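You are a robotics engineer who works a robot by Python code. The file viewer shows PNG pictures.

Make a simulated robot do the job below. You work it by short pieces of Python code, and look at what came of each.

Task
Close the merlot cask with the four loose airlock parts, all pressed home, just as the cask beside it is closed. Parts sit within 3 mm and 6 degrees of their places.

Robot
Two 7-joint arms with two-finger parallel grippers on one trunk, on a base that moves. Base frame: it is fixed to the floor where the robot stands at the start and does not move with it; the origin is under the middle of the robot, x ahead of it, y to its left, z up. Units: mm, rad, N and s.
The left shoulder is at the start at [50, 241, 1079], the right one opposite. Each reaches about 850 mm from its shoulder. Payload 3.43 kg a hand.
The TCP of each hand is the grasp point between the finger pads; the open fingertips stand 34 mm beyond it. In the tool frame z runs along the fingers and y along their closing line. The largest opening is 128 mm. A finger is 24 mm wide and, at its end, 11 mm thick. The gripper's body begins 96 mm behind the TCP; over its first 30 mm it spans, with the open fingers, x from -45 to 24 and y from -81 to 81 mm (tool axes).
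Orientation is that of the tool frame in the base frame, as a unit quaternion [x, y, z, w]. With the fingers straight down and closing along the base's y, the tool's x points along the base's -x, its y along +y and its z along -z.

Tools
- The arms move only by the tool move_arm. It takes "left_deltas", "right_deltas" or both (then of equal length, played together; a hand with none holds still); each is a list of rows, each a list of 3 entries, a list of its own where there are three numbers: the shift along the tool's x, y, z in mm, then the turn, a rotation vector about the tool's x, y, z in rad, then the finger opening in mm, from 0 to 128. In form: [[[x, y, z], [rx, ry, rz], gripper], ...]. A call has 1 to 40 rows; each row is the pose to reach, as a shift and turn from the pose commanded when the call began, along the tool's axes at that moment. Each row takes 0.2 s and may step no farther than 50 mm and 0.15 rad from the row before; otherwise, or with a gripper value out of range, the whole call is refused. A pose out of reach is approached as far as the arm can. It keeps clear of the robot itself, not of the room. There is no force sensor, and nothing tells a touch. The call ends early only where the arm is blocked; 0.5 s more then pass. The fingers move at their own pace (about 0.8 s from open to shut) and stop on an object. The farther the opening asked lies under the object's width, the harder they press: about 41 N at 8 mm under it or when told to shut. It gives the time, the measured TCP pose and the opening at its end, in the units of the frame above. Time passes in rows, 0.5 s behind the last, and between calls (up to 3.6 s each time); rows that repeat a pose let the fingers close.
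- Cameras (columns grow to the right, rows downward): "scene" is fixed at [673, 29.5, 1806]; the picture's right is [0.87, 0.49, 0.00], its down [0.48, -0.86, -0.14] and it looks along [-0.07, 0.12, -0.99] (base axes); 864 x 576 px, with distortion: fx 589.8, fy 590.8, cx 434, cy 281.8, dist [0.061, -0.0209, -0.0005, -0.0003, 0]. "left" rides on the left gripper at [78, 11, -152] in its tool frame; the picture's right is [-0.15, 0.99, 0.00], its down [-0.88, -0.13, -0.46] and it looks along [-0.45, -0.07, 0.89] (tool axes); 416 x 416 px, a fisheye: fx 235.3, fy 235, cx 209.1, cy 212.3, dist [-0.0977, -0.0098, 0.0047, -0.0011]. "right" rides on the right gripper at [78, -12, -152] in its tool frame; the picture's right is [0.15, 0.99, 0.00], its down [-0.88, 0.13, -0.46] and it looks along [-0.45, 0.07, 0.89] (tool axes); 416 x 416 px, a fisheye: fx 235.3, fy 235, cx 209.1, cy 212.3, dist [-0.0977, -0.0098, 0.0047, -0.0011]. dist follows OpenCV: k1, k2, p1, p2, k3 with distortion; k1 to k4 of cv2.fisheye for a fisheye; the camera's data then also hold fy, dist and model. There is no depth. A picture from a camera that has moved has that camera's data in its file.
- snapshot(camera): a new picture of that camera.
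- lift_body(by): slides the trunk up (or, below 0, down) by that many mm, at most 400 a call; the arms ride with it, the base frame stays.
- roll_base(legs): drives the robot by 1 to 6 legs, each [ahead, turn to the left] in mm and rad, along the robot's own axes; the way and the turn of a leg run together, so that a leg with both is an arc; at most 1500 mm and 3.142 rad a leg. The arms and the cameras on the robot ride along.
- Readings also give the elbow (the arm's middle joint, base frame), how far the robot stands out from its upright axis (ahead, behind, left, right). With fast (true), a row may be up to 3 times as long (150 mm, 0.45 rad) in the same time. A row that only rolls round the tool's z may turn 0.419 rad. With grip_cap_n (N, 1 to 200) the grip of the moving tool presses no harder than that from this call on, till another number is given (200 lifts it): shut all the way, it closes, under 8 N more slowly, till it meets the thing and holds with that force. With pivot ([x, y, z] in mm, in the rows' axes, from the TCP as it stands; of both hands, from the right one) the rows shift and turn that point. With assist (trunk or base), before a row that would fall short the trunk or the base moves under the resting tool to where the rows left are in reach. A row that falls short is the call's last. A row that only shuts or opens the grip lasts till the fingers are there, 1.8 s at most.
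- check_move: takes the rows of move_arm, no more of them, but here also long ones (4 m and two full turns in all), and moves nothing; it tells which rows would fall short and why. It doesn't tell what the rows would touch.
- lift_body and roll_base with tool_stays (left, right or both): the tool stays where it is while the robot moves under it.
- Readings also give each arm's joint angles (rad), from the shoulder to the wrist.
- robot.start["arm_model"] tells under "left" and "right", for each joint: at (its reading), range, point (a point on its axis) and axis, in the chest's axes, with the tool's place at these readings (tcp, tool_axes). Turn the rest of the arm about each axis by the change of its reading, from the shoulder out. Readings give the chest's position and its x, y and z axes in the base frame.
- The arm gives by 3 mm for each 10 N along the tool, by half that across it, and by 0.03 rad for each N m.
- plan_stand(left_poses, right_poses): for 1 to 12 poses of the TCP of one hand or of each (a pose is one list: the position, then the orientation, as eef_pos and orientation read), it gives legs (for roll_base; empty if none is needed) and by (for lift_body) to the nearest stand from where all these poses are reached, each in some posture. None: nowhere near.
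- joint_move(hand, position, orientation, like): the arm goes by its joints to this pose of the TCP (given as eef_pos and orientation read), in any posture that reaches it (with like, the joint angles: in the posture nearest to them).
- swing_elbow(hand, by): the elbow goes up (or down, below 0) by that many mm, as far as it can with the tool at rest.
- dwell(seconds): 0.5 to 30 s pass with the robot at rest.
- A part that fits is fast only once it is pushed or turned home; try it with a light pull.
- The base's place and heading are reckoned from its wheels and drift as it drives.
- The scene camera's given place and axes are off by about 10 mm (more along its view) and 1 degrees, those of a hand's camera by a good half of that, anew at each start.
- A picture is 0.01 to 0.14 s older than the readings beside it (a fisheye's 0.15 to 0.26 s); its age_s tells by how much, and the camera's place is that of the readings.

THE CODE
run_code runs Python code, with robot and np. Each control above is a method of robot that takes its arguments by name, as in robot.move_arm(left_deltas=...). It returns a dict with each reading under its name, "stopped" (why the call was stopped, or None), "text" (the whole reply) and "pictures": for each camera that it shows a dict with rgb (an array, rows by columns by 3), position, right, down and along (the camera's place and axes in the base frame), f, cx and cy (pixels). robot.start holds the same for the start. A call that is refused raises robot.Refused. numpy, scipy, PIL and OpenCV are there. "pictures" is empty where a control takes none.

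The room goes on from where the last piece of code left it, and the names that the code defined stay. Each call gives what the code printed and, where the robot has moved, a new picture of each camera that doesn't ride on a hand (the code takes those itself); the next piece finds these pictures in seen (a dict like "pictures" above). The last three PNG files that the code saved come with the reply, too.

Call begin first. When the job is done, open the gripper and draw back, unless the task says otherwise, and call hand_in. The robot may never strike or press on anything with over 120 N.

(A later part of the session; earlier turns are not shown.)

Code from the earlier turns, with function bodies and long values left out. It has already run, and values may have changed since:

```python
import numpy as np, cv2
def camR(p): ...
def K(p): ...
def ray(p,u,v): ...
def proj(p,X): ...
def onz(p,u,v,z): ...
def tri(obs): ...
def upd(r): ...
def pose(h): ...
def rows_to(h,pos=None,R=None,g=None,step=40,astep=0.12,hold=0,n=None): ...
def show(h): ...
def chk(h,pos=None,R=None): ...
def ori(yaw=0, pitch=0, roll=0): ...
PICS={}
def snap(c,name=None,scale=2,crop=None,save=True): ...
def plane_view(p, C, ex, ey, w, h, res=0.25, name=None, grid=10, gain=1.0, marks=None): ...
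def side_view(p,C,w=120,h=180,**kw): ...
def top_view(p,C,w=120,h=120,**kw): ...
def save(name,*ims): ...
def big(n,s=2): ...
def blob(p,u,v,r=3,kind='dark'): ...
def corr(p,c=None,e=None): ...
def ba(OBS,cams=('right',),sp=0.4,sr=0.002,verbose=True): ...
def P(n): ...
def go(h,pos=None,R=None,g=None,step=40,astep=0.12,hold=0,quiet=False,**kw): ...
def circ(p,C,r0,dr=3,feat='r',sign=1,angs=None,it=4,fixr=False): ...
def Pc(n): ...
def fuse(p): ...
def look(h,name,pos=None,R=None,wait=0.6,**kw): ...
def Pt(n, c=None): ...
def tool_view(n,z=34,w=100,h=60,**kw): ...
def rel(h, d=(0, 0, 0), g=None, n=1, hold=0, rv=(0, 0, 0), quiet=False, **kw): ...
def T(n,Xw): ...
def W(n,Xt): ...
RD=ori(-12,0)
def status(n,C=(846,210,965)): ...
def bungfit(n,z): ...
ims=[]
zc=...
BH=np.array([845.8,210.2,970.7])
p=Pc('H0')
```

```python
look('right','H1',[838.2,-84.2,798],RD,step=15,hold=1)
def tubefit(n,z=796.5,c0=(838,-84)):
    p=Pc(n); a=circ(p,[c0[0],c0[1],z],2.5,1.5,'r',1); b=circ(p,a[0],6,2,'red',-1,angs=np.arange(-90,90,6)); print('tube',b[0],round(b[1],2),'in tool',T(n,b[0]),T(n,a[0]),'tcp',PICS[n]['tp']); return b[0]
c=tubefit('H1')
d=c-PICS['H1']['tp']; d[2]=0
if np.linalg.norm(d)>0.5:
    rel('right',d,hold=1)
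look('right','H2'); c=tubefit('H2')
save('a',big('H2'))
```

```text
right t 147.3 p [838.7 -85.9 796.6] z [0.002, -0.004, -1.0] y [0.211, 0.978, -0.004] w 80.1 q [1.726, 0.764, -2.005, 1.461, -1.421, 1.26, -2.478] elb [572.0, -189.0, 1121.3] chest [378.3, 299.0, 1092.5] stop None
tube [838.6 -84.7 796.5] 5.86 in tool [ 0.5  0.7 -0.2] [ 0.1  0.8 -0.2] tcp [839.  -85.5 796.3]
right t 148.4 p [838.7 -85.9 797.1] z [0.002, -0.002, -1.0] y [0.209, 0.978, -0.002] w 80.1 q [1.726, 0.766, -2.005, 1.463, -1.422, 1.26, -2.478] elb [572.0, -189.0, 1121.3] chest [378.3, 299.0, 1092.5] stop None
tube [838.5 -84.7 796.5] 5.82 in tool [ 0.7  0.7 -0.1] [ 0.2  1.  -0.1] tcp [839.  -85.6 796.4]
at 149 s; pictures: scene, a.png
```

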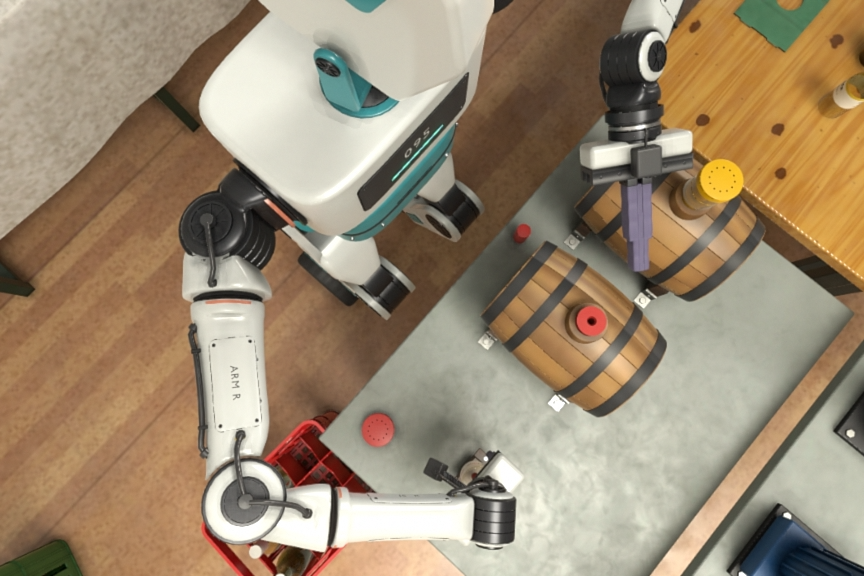

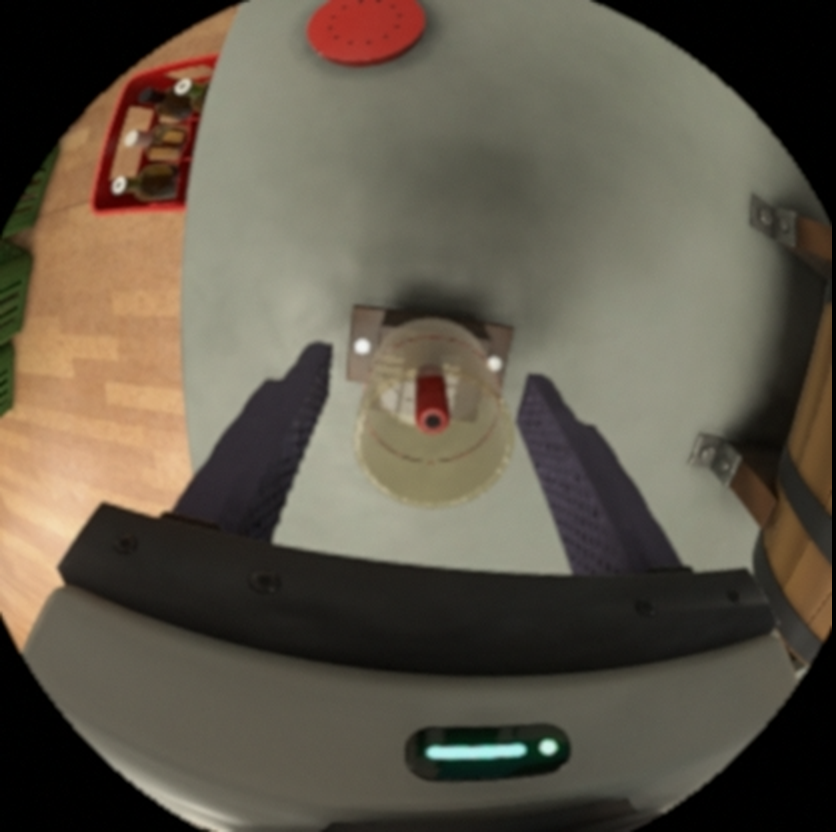

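```python
rel('right',g=58,hold=2)
rel('right',g=30,hold=6,grip_cap_n=30)
look('right','H3'); tubefit('H3')
rel('right',[0,0,12],n=4,hold=1)
look('right','H4'); tubefit('H4',PICS['H4']['tp'][2])
save('a',big('H3'),big('H4'))
```

```text
right t 150.2 p [837.4 -84.8 796.8] z [0.002, -0.002, -1.0] y [0.211, 0.978, -0.002] w 58.2 q [1.728, 0.766, -2.005, 1.466, -1.422, 1.26, -2.475] elb [572.0, -189.0, 1121.3] chest [378.3, 299.0, 1092.5] stop None
right t 152.6 p [837.4 -84.8 796.7] z [0.002, -0.002, -1.0] y [0.211, 0.978, -0.002] w 51.2 q [1.726, 0.766, -2.005, 1.466, -1.422, 1.26, -2.475] elb [572.0, -189.0, 1121.3] chest [378.3, 299.0, 1092.5] stop None
tube [837.6 -85.6 796.5] 5.83 in tool [-0.4 -0.5  0.3] [-0.7 -0.1  0.3] tcp [837.3 -85.1 796.8]
right t 154.4 p [836.4 -84.6 809.8] z [0.004, -0.002, -1.0] y [0.211, 0.978, -0.002] w 51.2 q [1.747, 0.773, -1.995, 1.473, -1.414, 1.285, -2.477] elb [569.0, -192.7, 1128.6] chest [378.3, 299.1, 1092.5] stop None
tube [836.7 -85.3 809.3] 5.76 in tool [-0.4 -0.4  0. ] [-0.6 -0.2  0. ] tcp [836.5 -84.8 809.3]
at 155 s; pictures: scene, a.png
```

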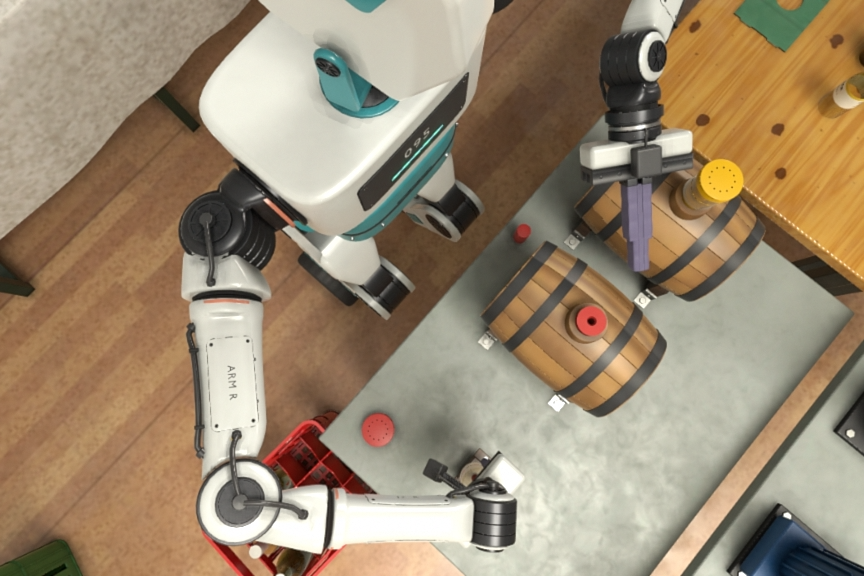

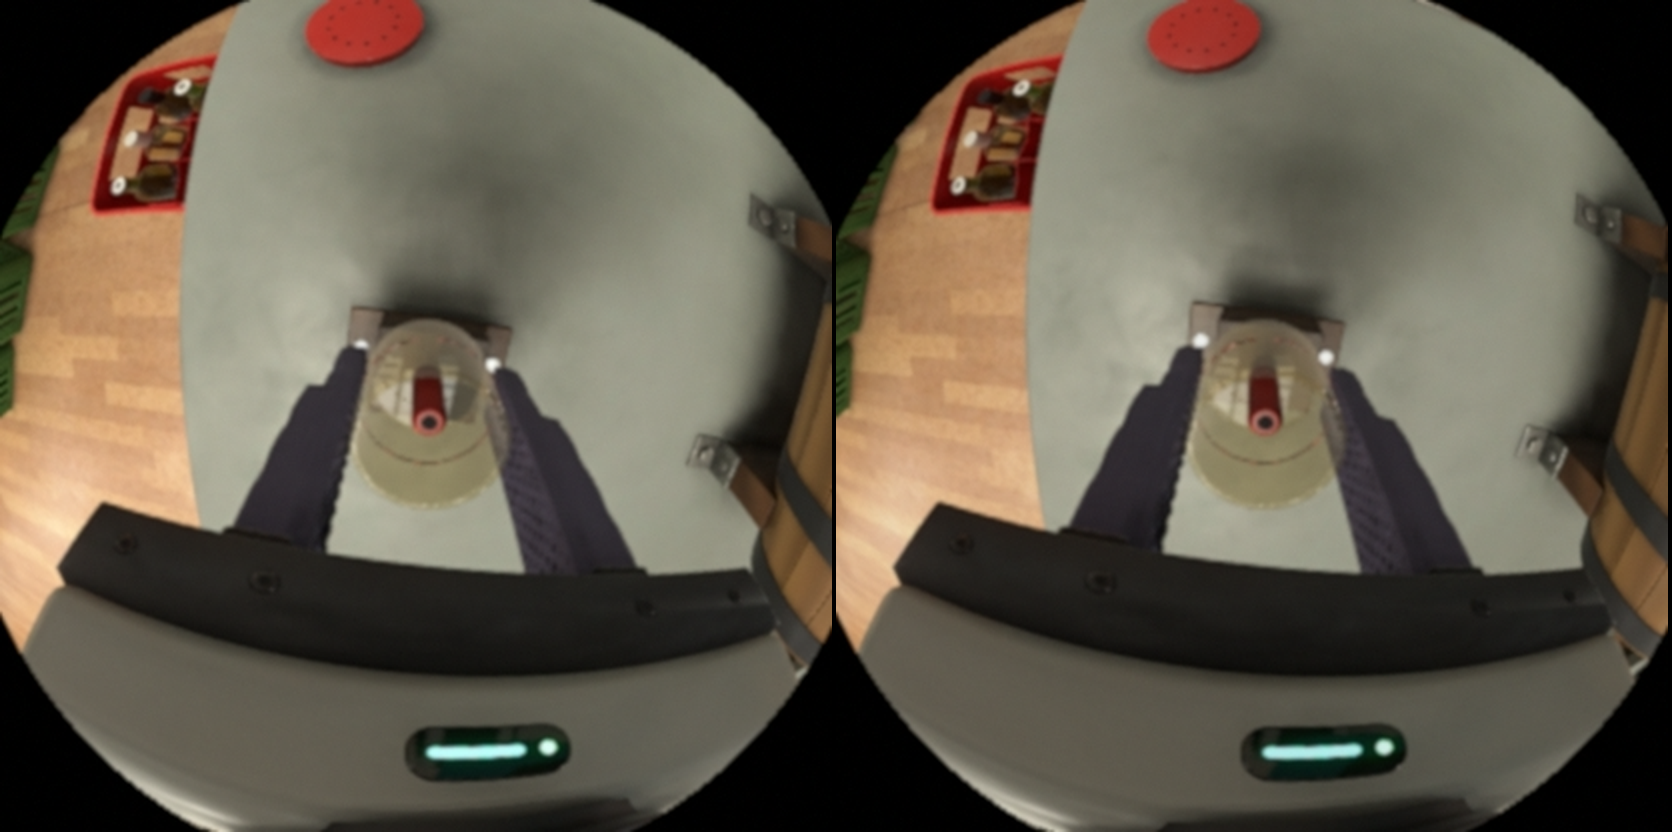

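```python
rel('right',[0.8,0,45],n=8)
go('right',[838,-84,1080],RD,step=25)
go('right',[846,210,1075],RD,step=25,hold=1)
im=status('20',C=(846,210,1005))
tubefit('G20',PICS['G20']['tp'][2],PICS['G20']['tp'])
save('a',side_view(Pc('O20'),[846,210,1015],80,140,res=0.14,grid=5,gain=1.3),big('G20'))
```

```text
right t 157.1 p [838.3 -84.8 853.9] z [0.004, -0.002, -1.0] y [0.211, 0.978, -0.002] w 51.2 q [1.817, 0.784, -1.958, 1.48, -1.381, 1.377, -2.482] elb [563.0, -194.1, 1143.1] chest [378.3, 299.0, 1092.5] stop None
right t 159.6 p [ 839.   -83.4 1080. ] z [-0.005, -0.006, -1.0] y [0.209, 0.978, -0.006] w 51.2 q [2.164, 0.639, -1.843, 1.173, -1.175, 1.845, -2.608] elb [562.5, -155.5, 1228.7] chest [379.2, 298.8, 1088.3] stop None
right t 162.5 p [ 845.1  209.6 1077.2] z [0.002, 0.004, -1.0] y [0.209, 0.978, 0.004] w 51.2 q [2.152, 0.075, -1.738, 1.126, -0.997, 1.71, -2.084] elb [636.4, -0.6, 1259.9] chest [378.0, 298.5, 1089.7] stop None
   fused [ 845.1  210.5 1076.5]
tube [ 845.6  210.  1076.5] 5.72 in tool [-0.6 -0.4 -0. ] [-0.6 -0.1  0. ] tcp [ 845.1  210.5 1076.5]
at 163 s; pictures: scene, a.png
```

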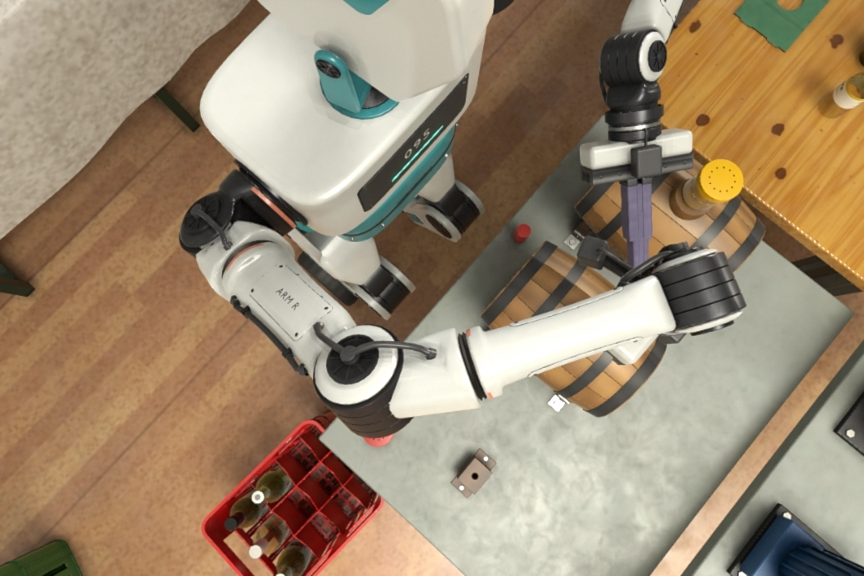

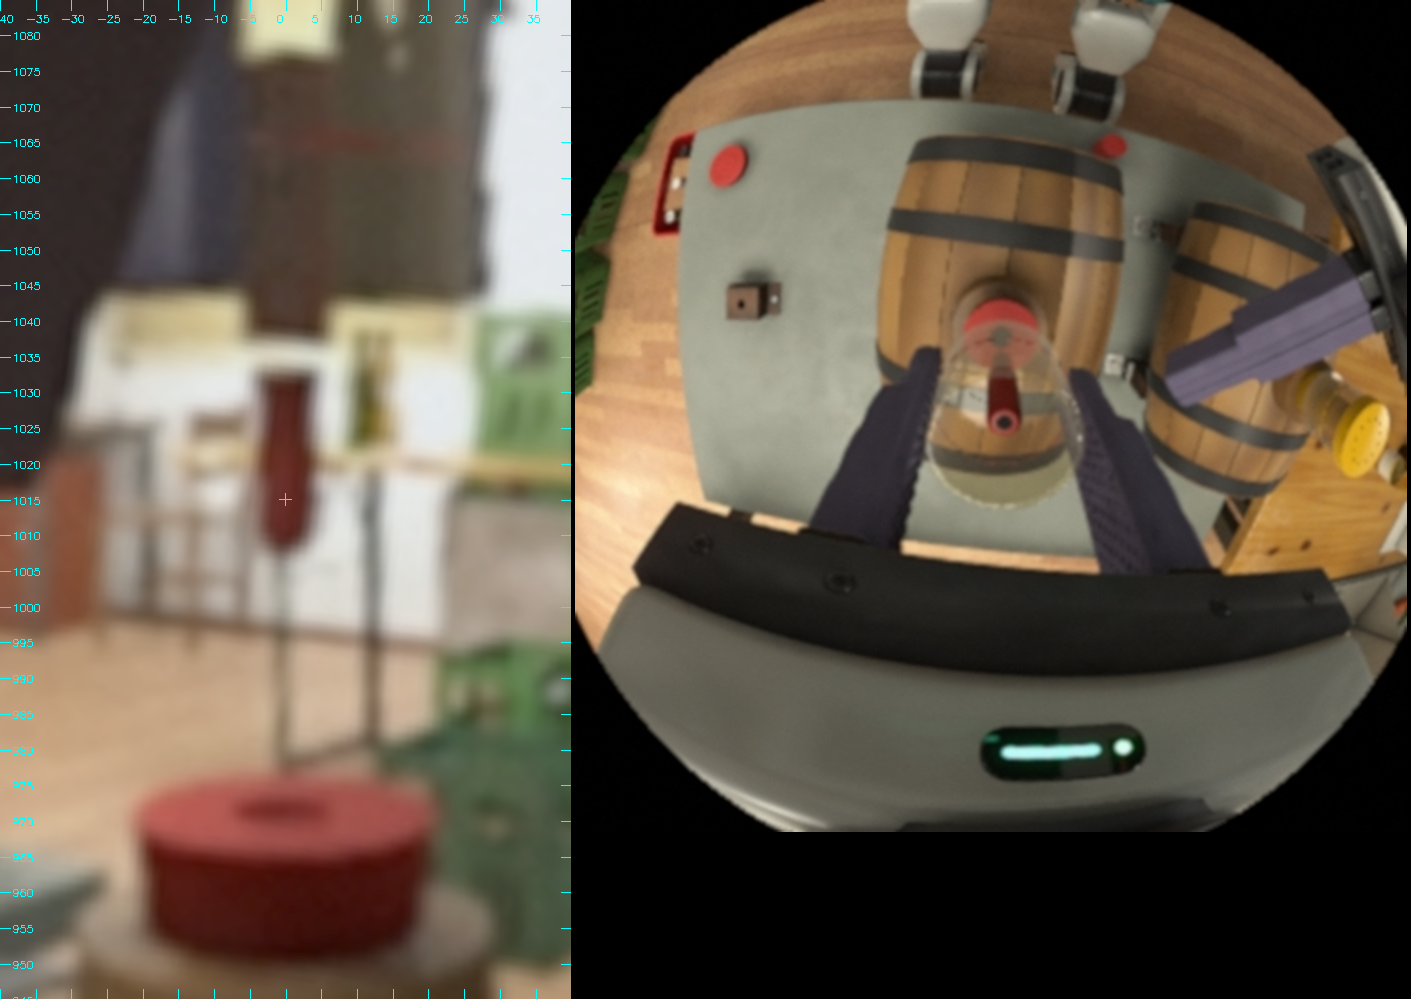

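```python
rel('right',[0,0,-32],n=5,hold=1)
im=status('21',C=(846,210,985))
print('tip',W('G21',[-.5,-.2,68.5]))
p=Pc('G21')
print(circ(p,BH,21,3,'red',-1,angs=np.arange(90,250,5)))
save('a',im,top_view(p,BH,70,70,res=0.125,grid=5,gain=1.2,marks=[W('G21',[-.5,-.2,z]) for z in (0,40,44,55,64.5)]),top_view(Pc('G20'),BH,70,70,res=0.125,grid=5,gain=1.2,marks=[W('G20',[-.5,-.2,z]) for z in (0,40,44,55,64.5)]))
```

```text
right t 164.4 p [ 844.9  209.5 1044.3] z [0.002, 0.004, -1.0] y [0.209, 0.978, 0.004] w 51.2 q [2.107, 0.099, -1.756, 1.21, -1.03, 1.644, -2.047] elb [640.3, -9.7, 1245.4] chest [378.0, 298.7, 1089.7] stop None
   fused [ 845.1  209.8 1043.9]
tip [845.8 209.8 975.4]
(array([843.3, 210.1, 970.7]), np.float64(20.418893075927787), np.float64(0.2027132475105411))
at 165 s; pictures: scene, a.png
```

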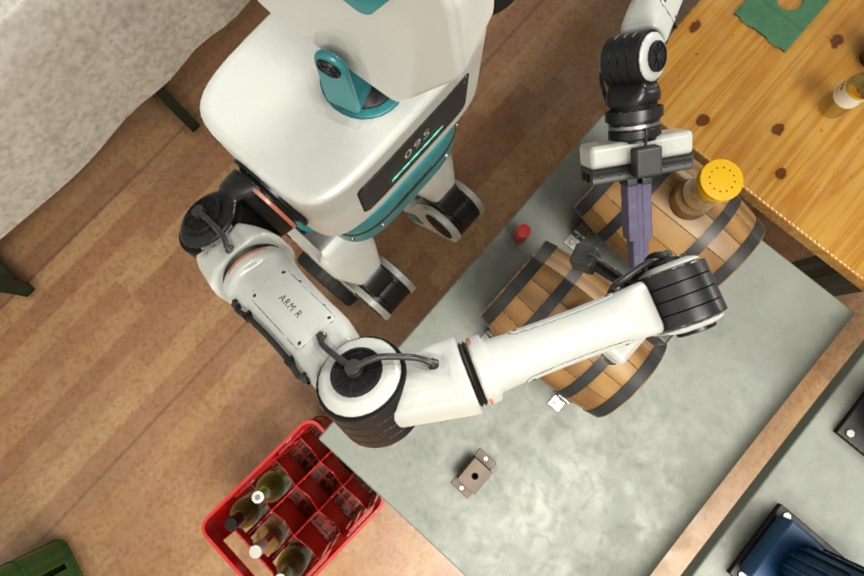

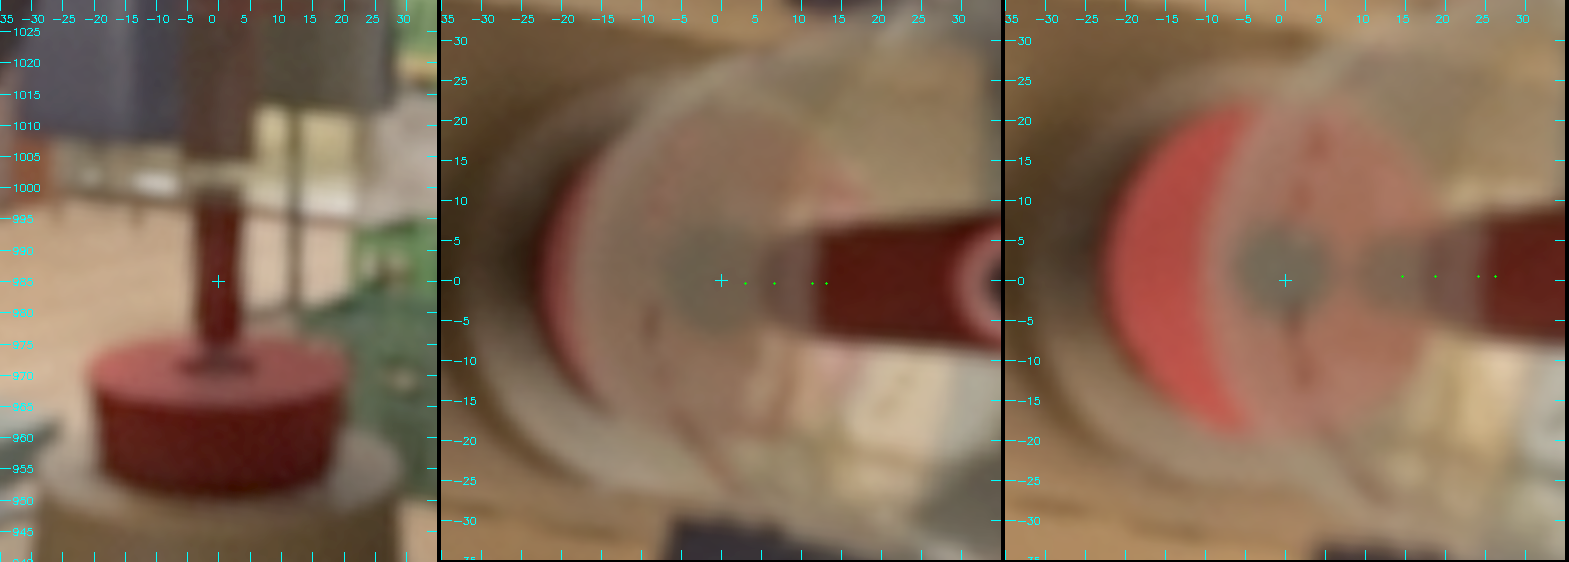

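```python
ims=[]; zc=1043.9
for i,dz in enumerate((11,10,8)):
    rel('right',[0,0,-dz],n=4,hold=1); zc-=dz; print('cmd z',zc); n='2%d'%(i+2); ims.append(status(n,C=(846,210,985)))
    tubefit('G'+n,PICS['G'+n]['tp'][2],PICS['G'+n]['tp'])
    if PICS['G'+n]['tp'][2]-zc>4: break
save('a',*ims)
```

```text
right t 166.0 p [ 845.3  209.8 1032.8] z [0.002, 0.004, -1.0] y [0.209, 0.978, 0.004] w 51.2 q [2.107, 0.101, -1.784, 1.23, -1.021, 1.611, -2.046] elb [641.3, -9.7, 1243.7] chest [378.1, 298.7, 1089.3] stop None
cmd z 1032.9
   fused [ 844.9  209.4 1032.3]
tube [ 845.2  209.  1032.3] 5.89 in tool [-0.4 -0.4 -0. ] [-0.6 -0.2  0. ] tcp [ 844.9  209.4 1032.3]
right t 167.7 p [ 845.9  211.  1022.5] z [0.002, 0.004, -1.0] y [0.209, 0.978, 0.004] w 51.2 q [2.093, 0.106, -1.789, 1.251, -1.033, 1.592, -2.035] elb [643.1, -14.6, 1244.3] chest [378.0, 298.8, 1089.3] stop None
cmd z 1022.9000000000001
   fused [ 845.2  210.  1022.7]
tube [ 845.6  209.5 1022.7] 5.81 in tool [-0.5 -0.4 -0. ] [-0.6 -0.2  0. ] tcp [ 845.2  210.  1022.7]
right t 169.5 p [ 845.2  210.1 1015.7] z [0.005, 0.006, -1.0] y [0.209, 0.978, 0.006] w 51.2 q [2.082, 0.113, -1.794, 1.267, -1.04, 1.576, -2.028] elb [644.2, -16.7, 1237.3] chest [378.0, 298.8, 1089.3] stop None
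cmd z 1014.9000000000001
   fused [ 844.7  209.3 1015.2]
tube [ 845.3  208.9 1015.2] 5.72 in tool [-0.7 -0.3  0. ] [-0.6 -0.1  0. ] tcp [ 844.7  209.3 1015.2]
at 170 s; pictures: scene, a.png
```

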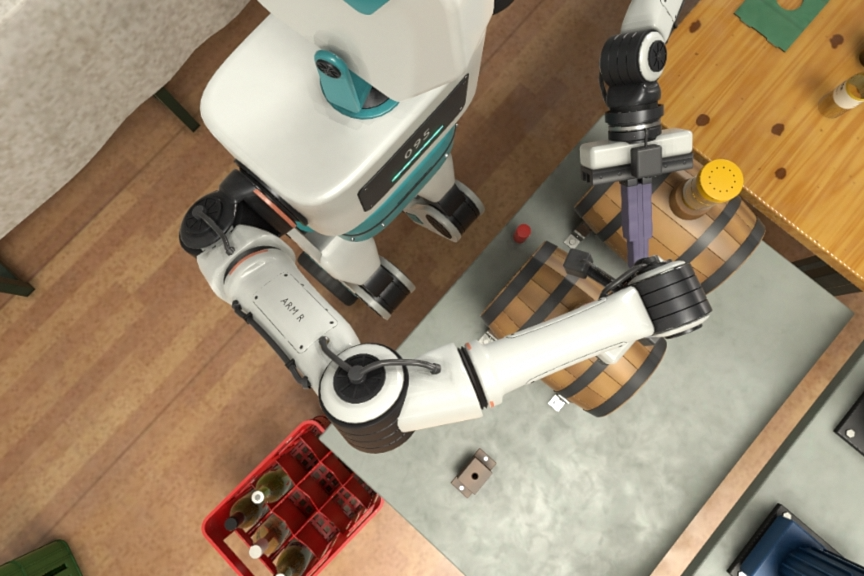

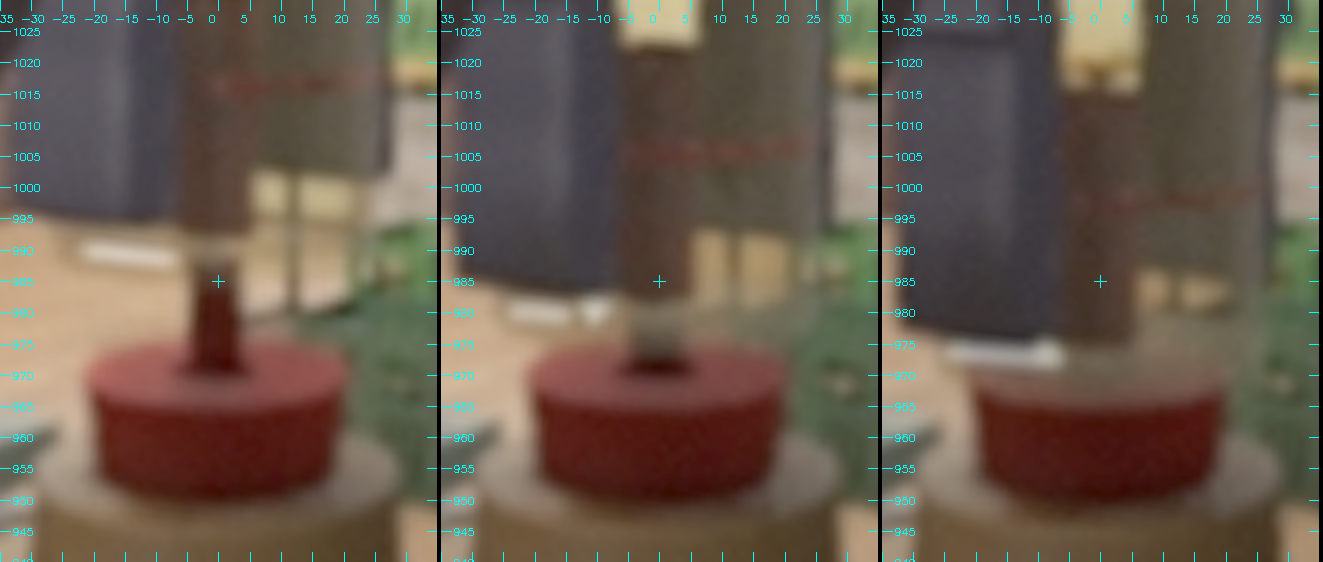

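```python
ims=[]
for i,dz in enumerate((4,4,3)):
    rel('right',[0,0,-dz],n=3,hold=2); zc-=dz; print('cmd z',zc); n='2%d'%(i+5); ims.append(status(n,C=(846,210,985)))
    tubefit('G'+n,PICS['G'+n]['tp'][2],PICS['G'+n]['tp'])
save('a',*ims)
```

```text
right t 171.1 p [ 844.7  210.8 1014.8] z [0.008, 0.001, -1.0] y [0.209, 0.978, 0.003] w 51.2 q [2.082, 0.113, -1.794, 1.272, -1.045, 1.573, -2.025] elb [644.2, -16.7, 1237.3] chest [377.7, 298.9, 1089.4] stop None
cmd z 1010.9000000000001
   fused [ 844.4  210.4 1014.7]
tube [ 844.9  209.9 1014.7] 5.79 in tool [-0.6 -0.3  0. ] [-0.6 -0.1  0. ] tcp [ 844.4  210.4 1014.7]
right t 172.7 p [ 844.5  210.8 1014.8] z [0.012, 0.003, -1.0] y [0.211, 0.978, 0.005] w 51.2 q [2.08, 0.113, -1.794, 1.274, -1.047, 1.571, -2.025] elb [646.1, -16.9, 1237.5] chest [377.3, 299.0, 1090.5] stop None
cmd z 1006.9000000000001
   fused [ 844.4  210.1 1014.6]
tube [ 844.9  209.6 1014.6] 5.78 in tool [-0.6 -0.4  0. ] [-0.6 -0.2  0. ] tcp [ 844.4  210.1 1014.6]
right t 174.3 p [ 844.3  210.6 1014.7] z [0.013, 0.007, -1.0] y [0.209, 0.978, 0.009] w 51.2 q [2.08, 0.119, -1.792, 1.281, -1.049, 1.566, -2.021] elb [645.1, -19.3, 1240.1] chest [377.3, 299.1, 1090.4] stop None
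cmd z 1003.9000000000001
   fused [ 844.1  210.  1014.7]
tube [ 844.6  209.6 1014.7] 5.81 in tool [-0.6 -0.2  0. ] [-0.6 -0.1  0. ] tcp [ 844.1  210.  1014.7]
at 175 s; pictures: scene, a.png
```

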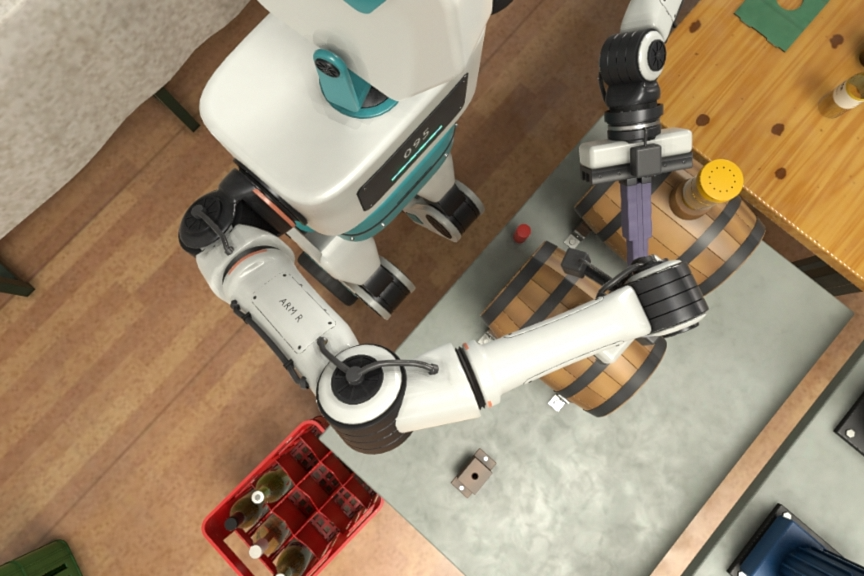

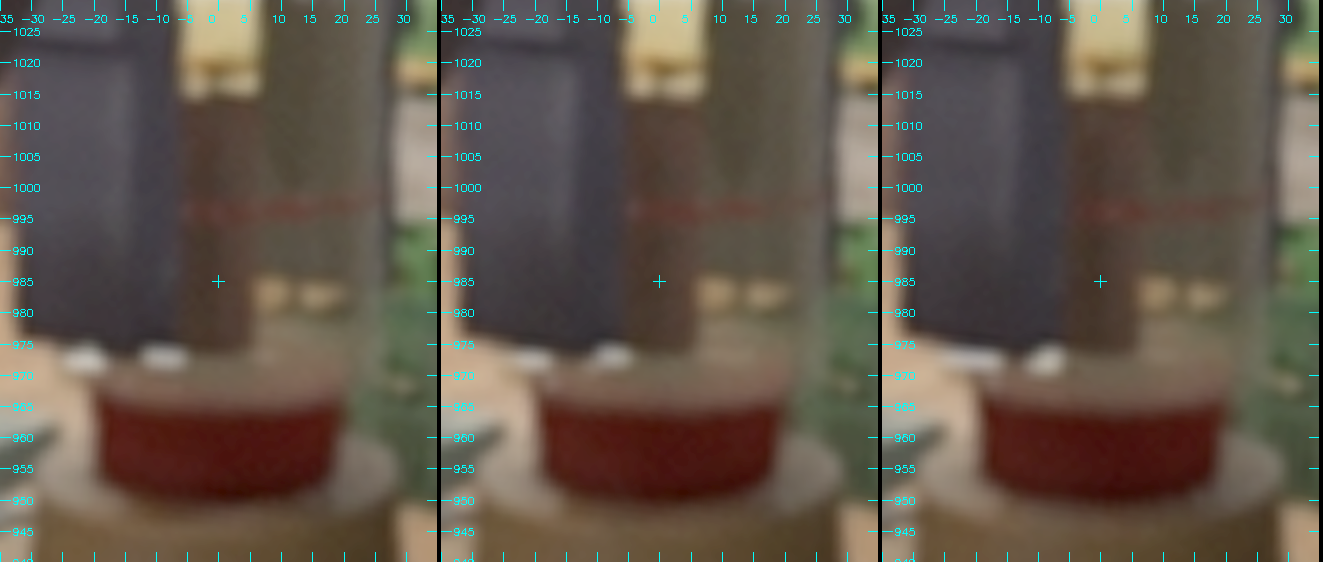

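```python
ims=[]
rel('right',[0,0,10.8],n=4,hold=1); zc+=10.8; print('cmd z',zc); ims.append(status('28',C=(846,210,985)))
rel('right',[0,0,2.5],n=2,hold=2); zc+=2.5; print('cmd z',zc); ims.append(status('29',C=(846,210,985)))
tubefit('G29',PICS['G29']['tp'][2],PICS['G29']['tp'])
save('a',*ims)
```

```text
right t 175.9 p [ 844.7  210.5 1014.8] z [0.011, 0.007, -1.0] y [0.209, 0.978, 0.009] w 51.2 q [2.08, 0.119, -1.789, 1.278, -1.047, 1.573, -2.023] elb [645.1, -19.3, 1240.1] chest [379.1, 297.8, 1089.7] stop None
cmd z 1014.7
   fused [ 844.2  210.  1014.7]
right t 177.3 p [ 845.1  210.6 1014.9] z [0.002, 0.002, -1.0] y [0.209, 0.978, 0.002] w 51.2 q [2.079, 0.113, -1.789, 1.269, -1.045, 1.578, -2.026] elb [643.8, -17.9, 1237.3] chest [379.2, 297.6, 1089.8] stop None
cmd z 1017.2
   fused [ 845.3  209.9 1018.9]
tube [ 845.9  209.4 1018.9] 5.72 in tool [-0.7 -0.3  0. ] [-0.6 -0.1  0. ] tcp [ 845.3  209.9 1018.9]
at 178 s; pictures: scene, a.png
```

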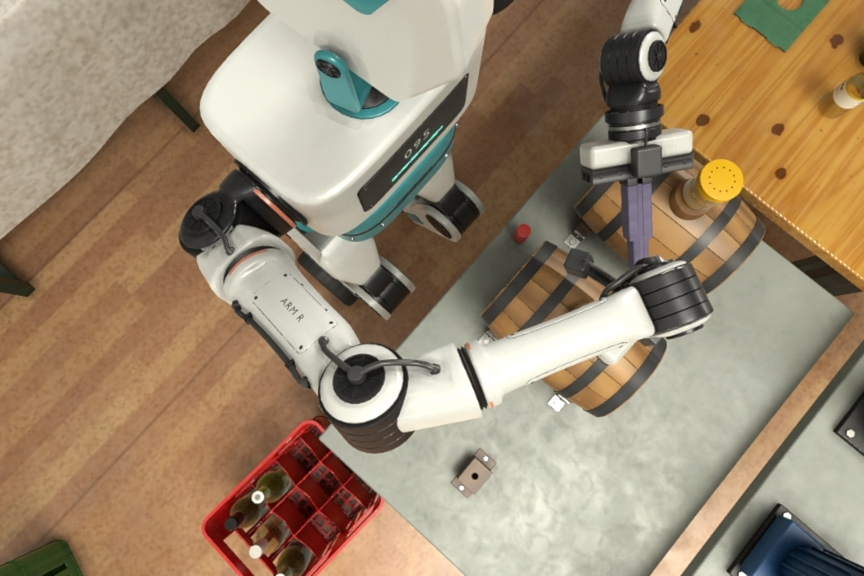

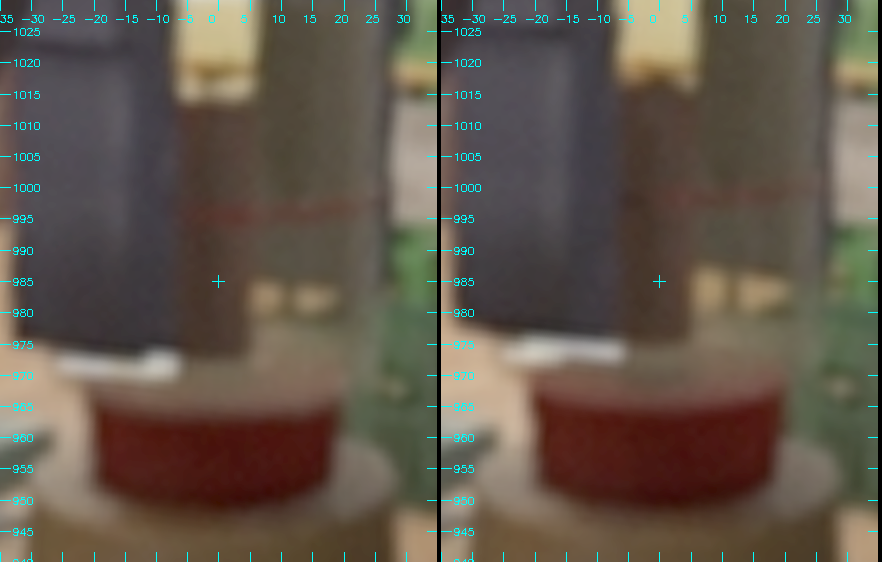

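```python
ims=[]
rel('right',[0,0,-4],n=3,hold=1); zc-=4; print('cmd z',zc); ims.append(status('30',C=(846,210,985)))
rel('right',[0,0,-11],n=5,hold=3); zc-=11; print('cmd z',zc); ims.append(status('31',C=(846,210,985)))
rel('right',[0,0,11],n=4,hold=3); zc+=11
rel('right',g=60,hold=3)
ims.append(status('32',C=(846,210,985)))
save('a',*ims)
```

```text
right t 178.7 p [ 845.8  210.2 1014. ] z [0.005, 0.008, -1.0] y [0.209, 0.978, 0.008] w 51.2 q [2.077, 0.113, -1.789, 1.269, -1.047, 1.578, -2.026] elb [646.9, -17.8, 1235.4] chest [378.7, 297.7, 1090.0] stop None
cmd z 1013.2
   fused [ 845.1  210.  1014. ]
right t 180.9 p [ 844.3  210.1 1013.8] z [0.013, 0.009, -1.0] y [0.209, 0.978, 0.011] w 51.2 q [2.075, 0.119, -1.785, 1.278, -1.056, 1.569, -2.021] elb [645.2, -16.2, 1238.7] chest [376.2, 299.0, 1089.8] stop None
cmd z 1002.2
   fused [ 844.3  209.2 1014.2]
right t 182.9 p [ 844.8  210.3 1013.9] z [0.006, 0.003, -1.0] y [0.209, 0.978, 0.005] w 51.2 q [2.075, 0.115, -1.784, 1.271, -1.052, 1.58, -2.023] elb [643.3, -16.1, 1236.7] chest [379.5, 299.5, 1090.1] stop None
right t 184.3 p [ 844.   210.7 1012.8] z [0.006, 0.003, -1.0] y [0.209, 0.978, 0.005] w 60.3 q [2.073, 0.115, -1.785, 1.272, -1.054, 1.578, -2.021] elb [643.3, -16.1, 1236.7] chest [379.6, 299.4, 1090.1] stop None
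   fused [ 844.8  210.1 1012.9]
at 185 s; pictures: scene, a.png
```

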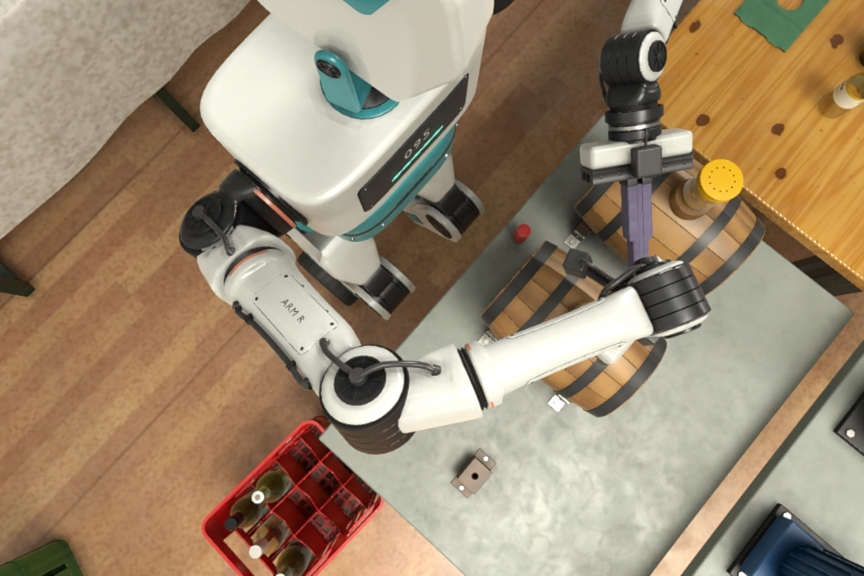

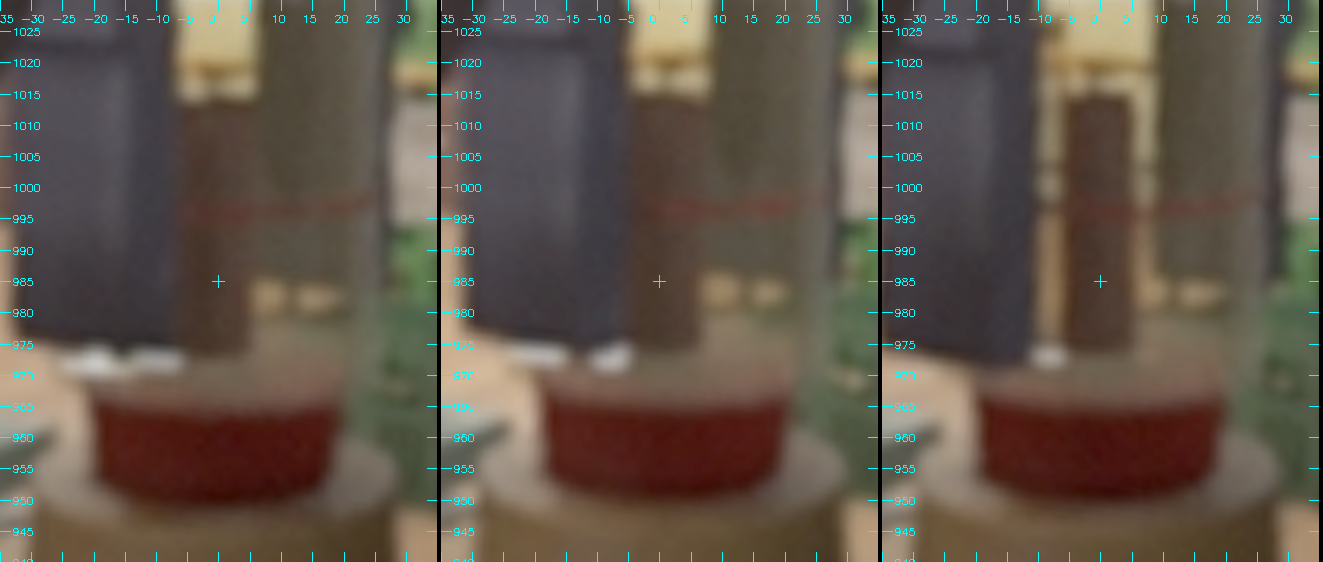

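```python
ims=[]
rel('right',g=40,hold=8,grip_cap_n=2)
ims.append(status('33',C=(846,210,985)))
rel('right',[0,0,6],n=4,hold=3); zc+=6
ims.append(status('34',C=(846,210,985)))
for n in ('G33','G34'): tubefit(n,1014.5,PICS[n]['tp'])
save('a',*ims)
```

```text
right t 187.8 p [ 844.   210.7 1012.9] z [0.006, 0.003, -1.0] y [0.209, 0.978, 0.005] w 51.5 q [2.073, 0.115, -1.784, 1.274, -1.054, 1.578, -2.021] elb [643.3, -16.1, 1236.7] chest [379.6, 299.5, 1090.2] stop None
   fused [ 844.8  210.1 1013.1]
right t 189.8 p [ 847.   209.  1020.9] z [0.009, 0.007, -1.0] y [0.211, 0.977, 0.009] w 51.8 q [2.079, 0.113, -1.778, 1.26, -1.051, 1.588, -2.028] elb [643.9, -16.2, 1237.5] chest [379.9, 299.4, 1090.1] stop None
   fused [ 846.   208.9 1019.8]
tube [ 845.   209.8 1014.5] 5.65 in tool [-0.3 -0.2 -1.4] [-0.2 -0.3 -1.4] tcp [ 844.8  210.1 1013.1]
tube [ 846.7  208.5 1014.5] 5.65 in tool [-0.7 -0.3  5.3] [-0.3 -0.1  5.3] tcp [ 846.   208.9 1019.8]
at 190 s; pictures: scene, a.png
```

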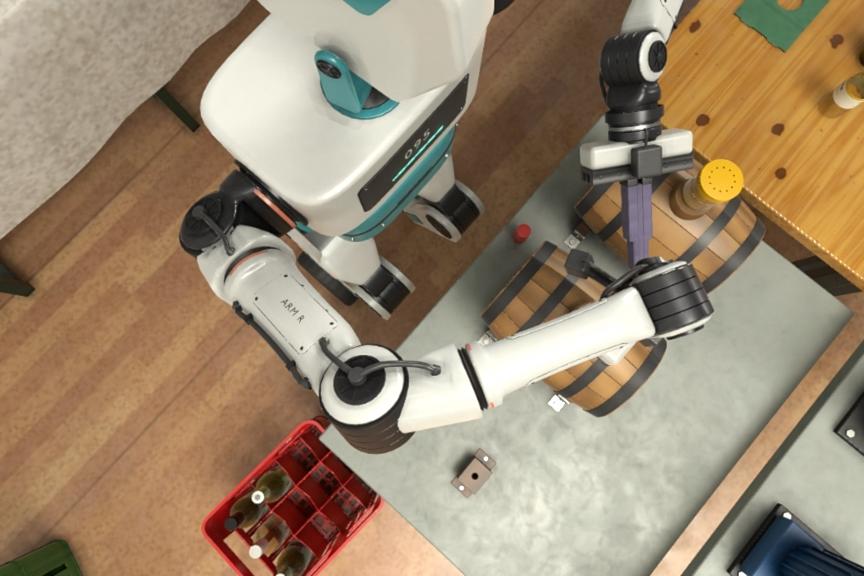

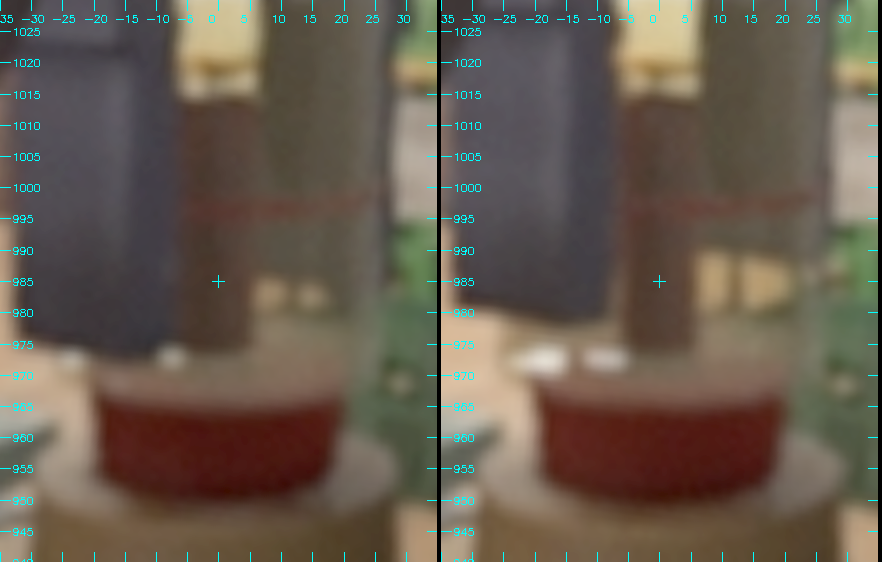

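```python
rel('right',g=80,hold=3,grip_cap_n=30)
rel('right',[0,0,65],n=5,hold=1)
im=status('35',C=(846,210,995))
c=tubefit('G35',1014.5,(846,210))
save('a',side_view(Pc('O35'),[846,210,995],80,110,res=0.14,grid=5,gain=1.2),top_view(Pc('G35'),[846,210,1030.5],80,80,res=0.1,grid=5))
go('left',[800,350,1120],ori(-45,40))
go('left',[790,540,1180],ori(-20,0))
```

```text
right t 191.7 p [ 846.   209.7 1019.1] z [0.009, 0.005, -1.0] y [0.211, 0.977, 0.007] w 79.9 q [2.079, 0.113, -1.778, 1.258, -1.051, 1.59, -2.03] elb [644.1, -15.8, 1234.6] chest [379.6, 299.4, 1090.2] stop None
right t 193.2 p [ 845.4  209.7 1085.6] z [0.009, 0.007, -1.0] y [0.211, 0.977, 0.009] w 79.9 q [2.166, 0.068, -1.733, 1.1, -0.99, 1.73, -2.096] elb [633.6, 4.0, 1258.4] chest [378.9, 297.4, 1088.9] stop None
   fused [ 845.3  209.6 1084.9]
tube [ 844.8  209.7 1014.5] 6.43 in tool [ 0.9 -0.5 70.4] [ 0.2 -0.2 70.4] tcp [ 845.3  209.6 1084.9]
left t 195.0 p [ 801.7  352.3 1118.6] z [0.454, -0.452, -0.768] y [0.708, 0.706, 0.003] w 0.0 q [2.386, 1.007, -1.656, 2.218, -1.299, 1.237, -2.431] elb [649.7, 745.6, 1222.4] chest [378.2, 297.9, 1092.8] stop None
left t 196.9 p [ 789.2  541.6 1177.3] z [-0.003, -0.004, -1.0] y [0.344, 0.939, -0.004] w 0.0 q [2.731, 0.915, -2.063, 1.613, -0.871, 2.012, -2.611] elb [610.0, 738.3, 1272.2] chest [379.0, 299.3, 1089.8] stop None
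at 197 s; pictures: scene, a.png
```

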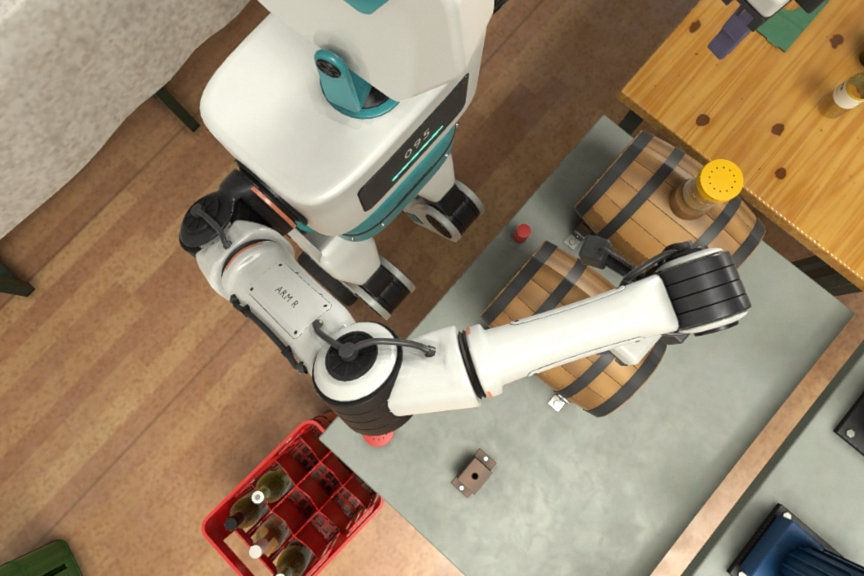

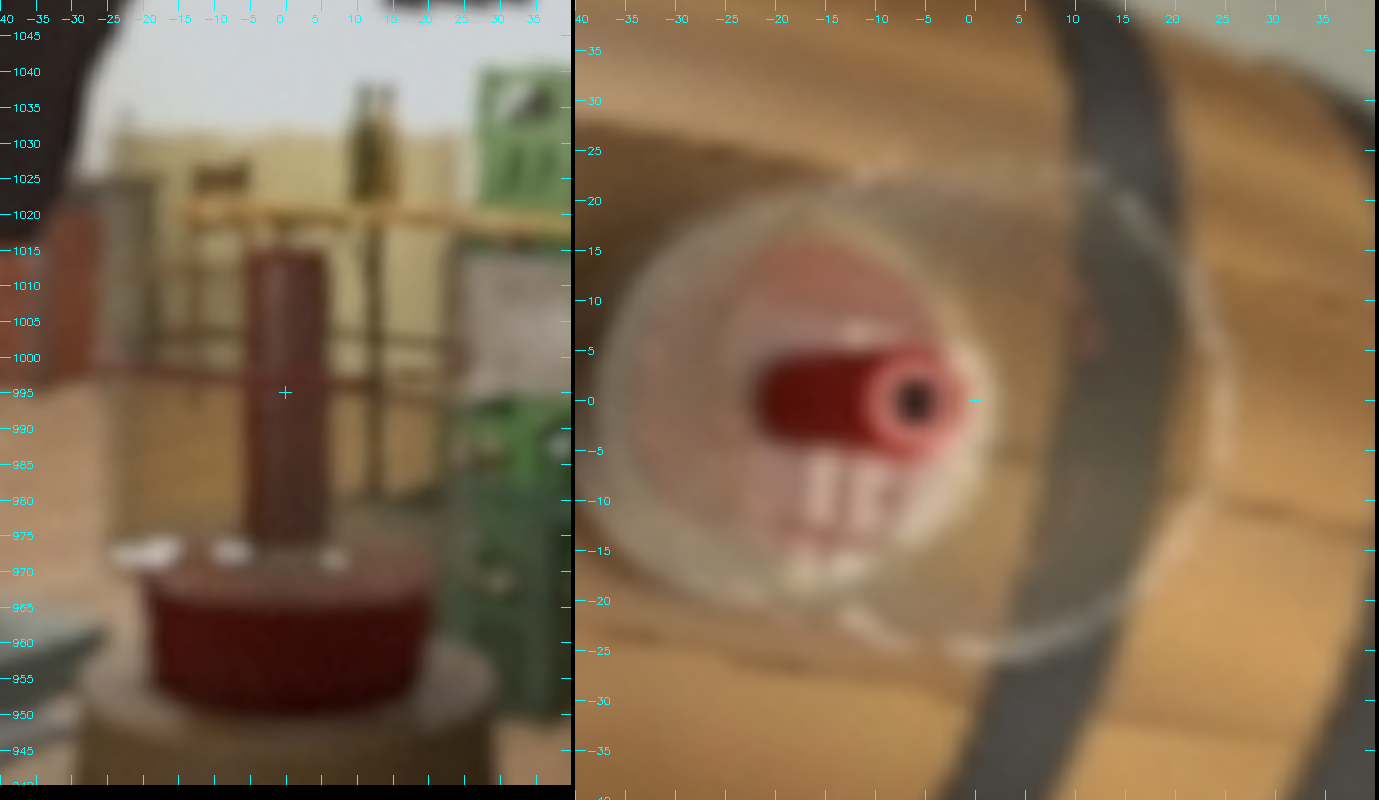

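```python
go('right',[720,320,1085],RD,g=50)
look('right','K0',[695,345,980],RD,step=30,hold=1)
look('right','K1',[695,345,900],RD,step=20,hold=1)
save('a',big('K0'),big('K1'))
```

```text
right t 198.3 p [ 718.2  318.4 1084.9] z [-0.002, -0.002, -1.0] y [0.205, 0.979, -0.002] w 50.2 q [2.304, -0.038, -1.625, 1.421, -0.833, 1.609, -1.682] elb [611.0, 38.3, 1297.4] chest [378.9, 298.1, 1090.2] stop None
right t 199.6 p [695.6 343.5 981.1] z [-0.004, 0.0, -1.0] y [0.205, 0.979, -0.0] w 50.2 q [2.203, -0.105, -1.719, 1.625, -0.934, 1.36, -1.525] elb [635.7, 55.4, 1269.1] chest [378.6, 300.1, 1091.1] stop None
right t 201.5 p [695.8 345.9 898.2] z [0.004, -0.002, -1.0] y [0.211, 0.978, -0.002] w 50.2 q [2.112, -0.164, -1.855, 1.698, -1.049, 1.182, -1.449] elb [646.8, 69.5, 1243.4] chest [378.7, 299.2, 1089.7] stop None
at 202 s; pictures: scene, a.png
```

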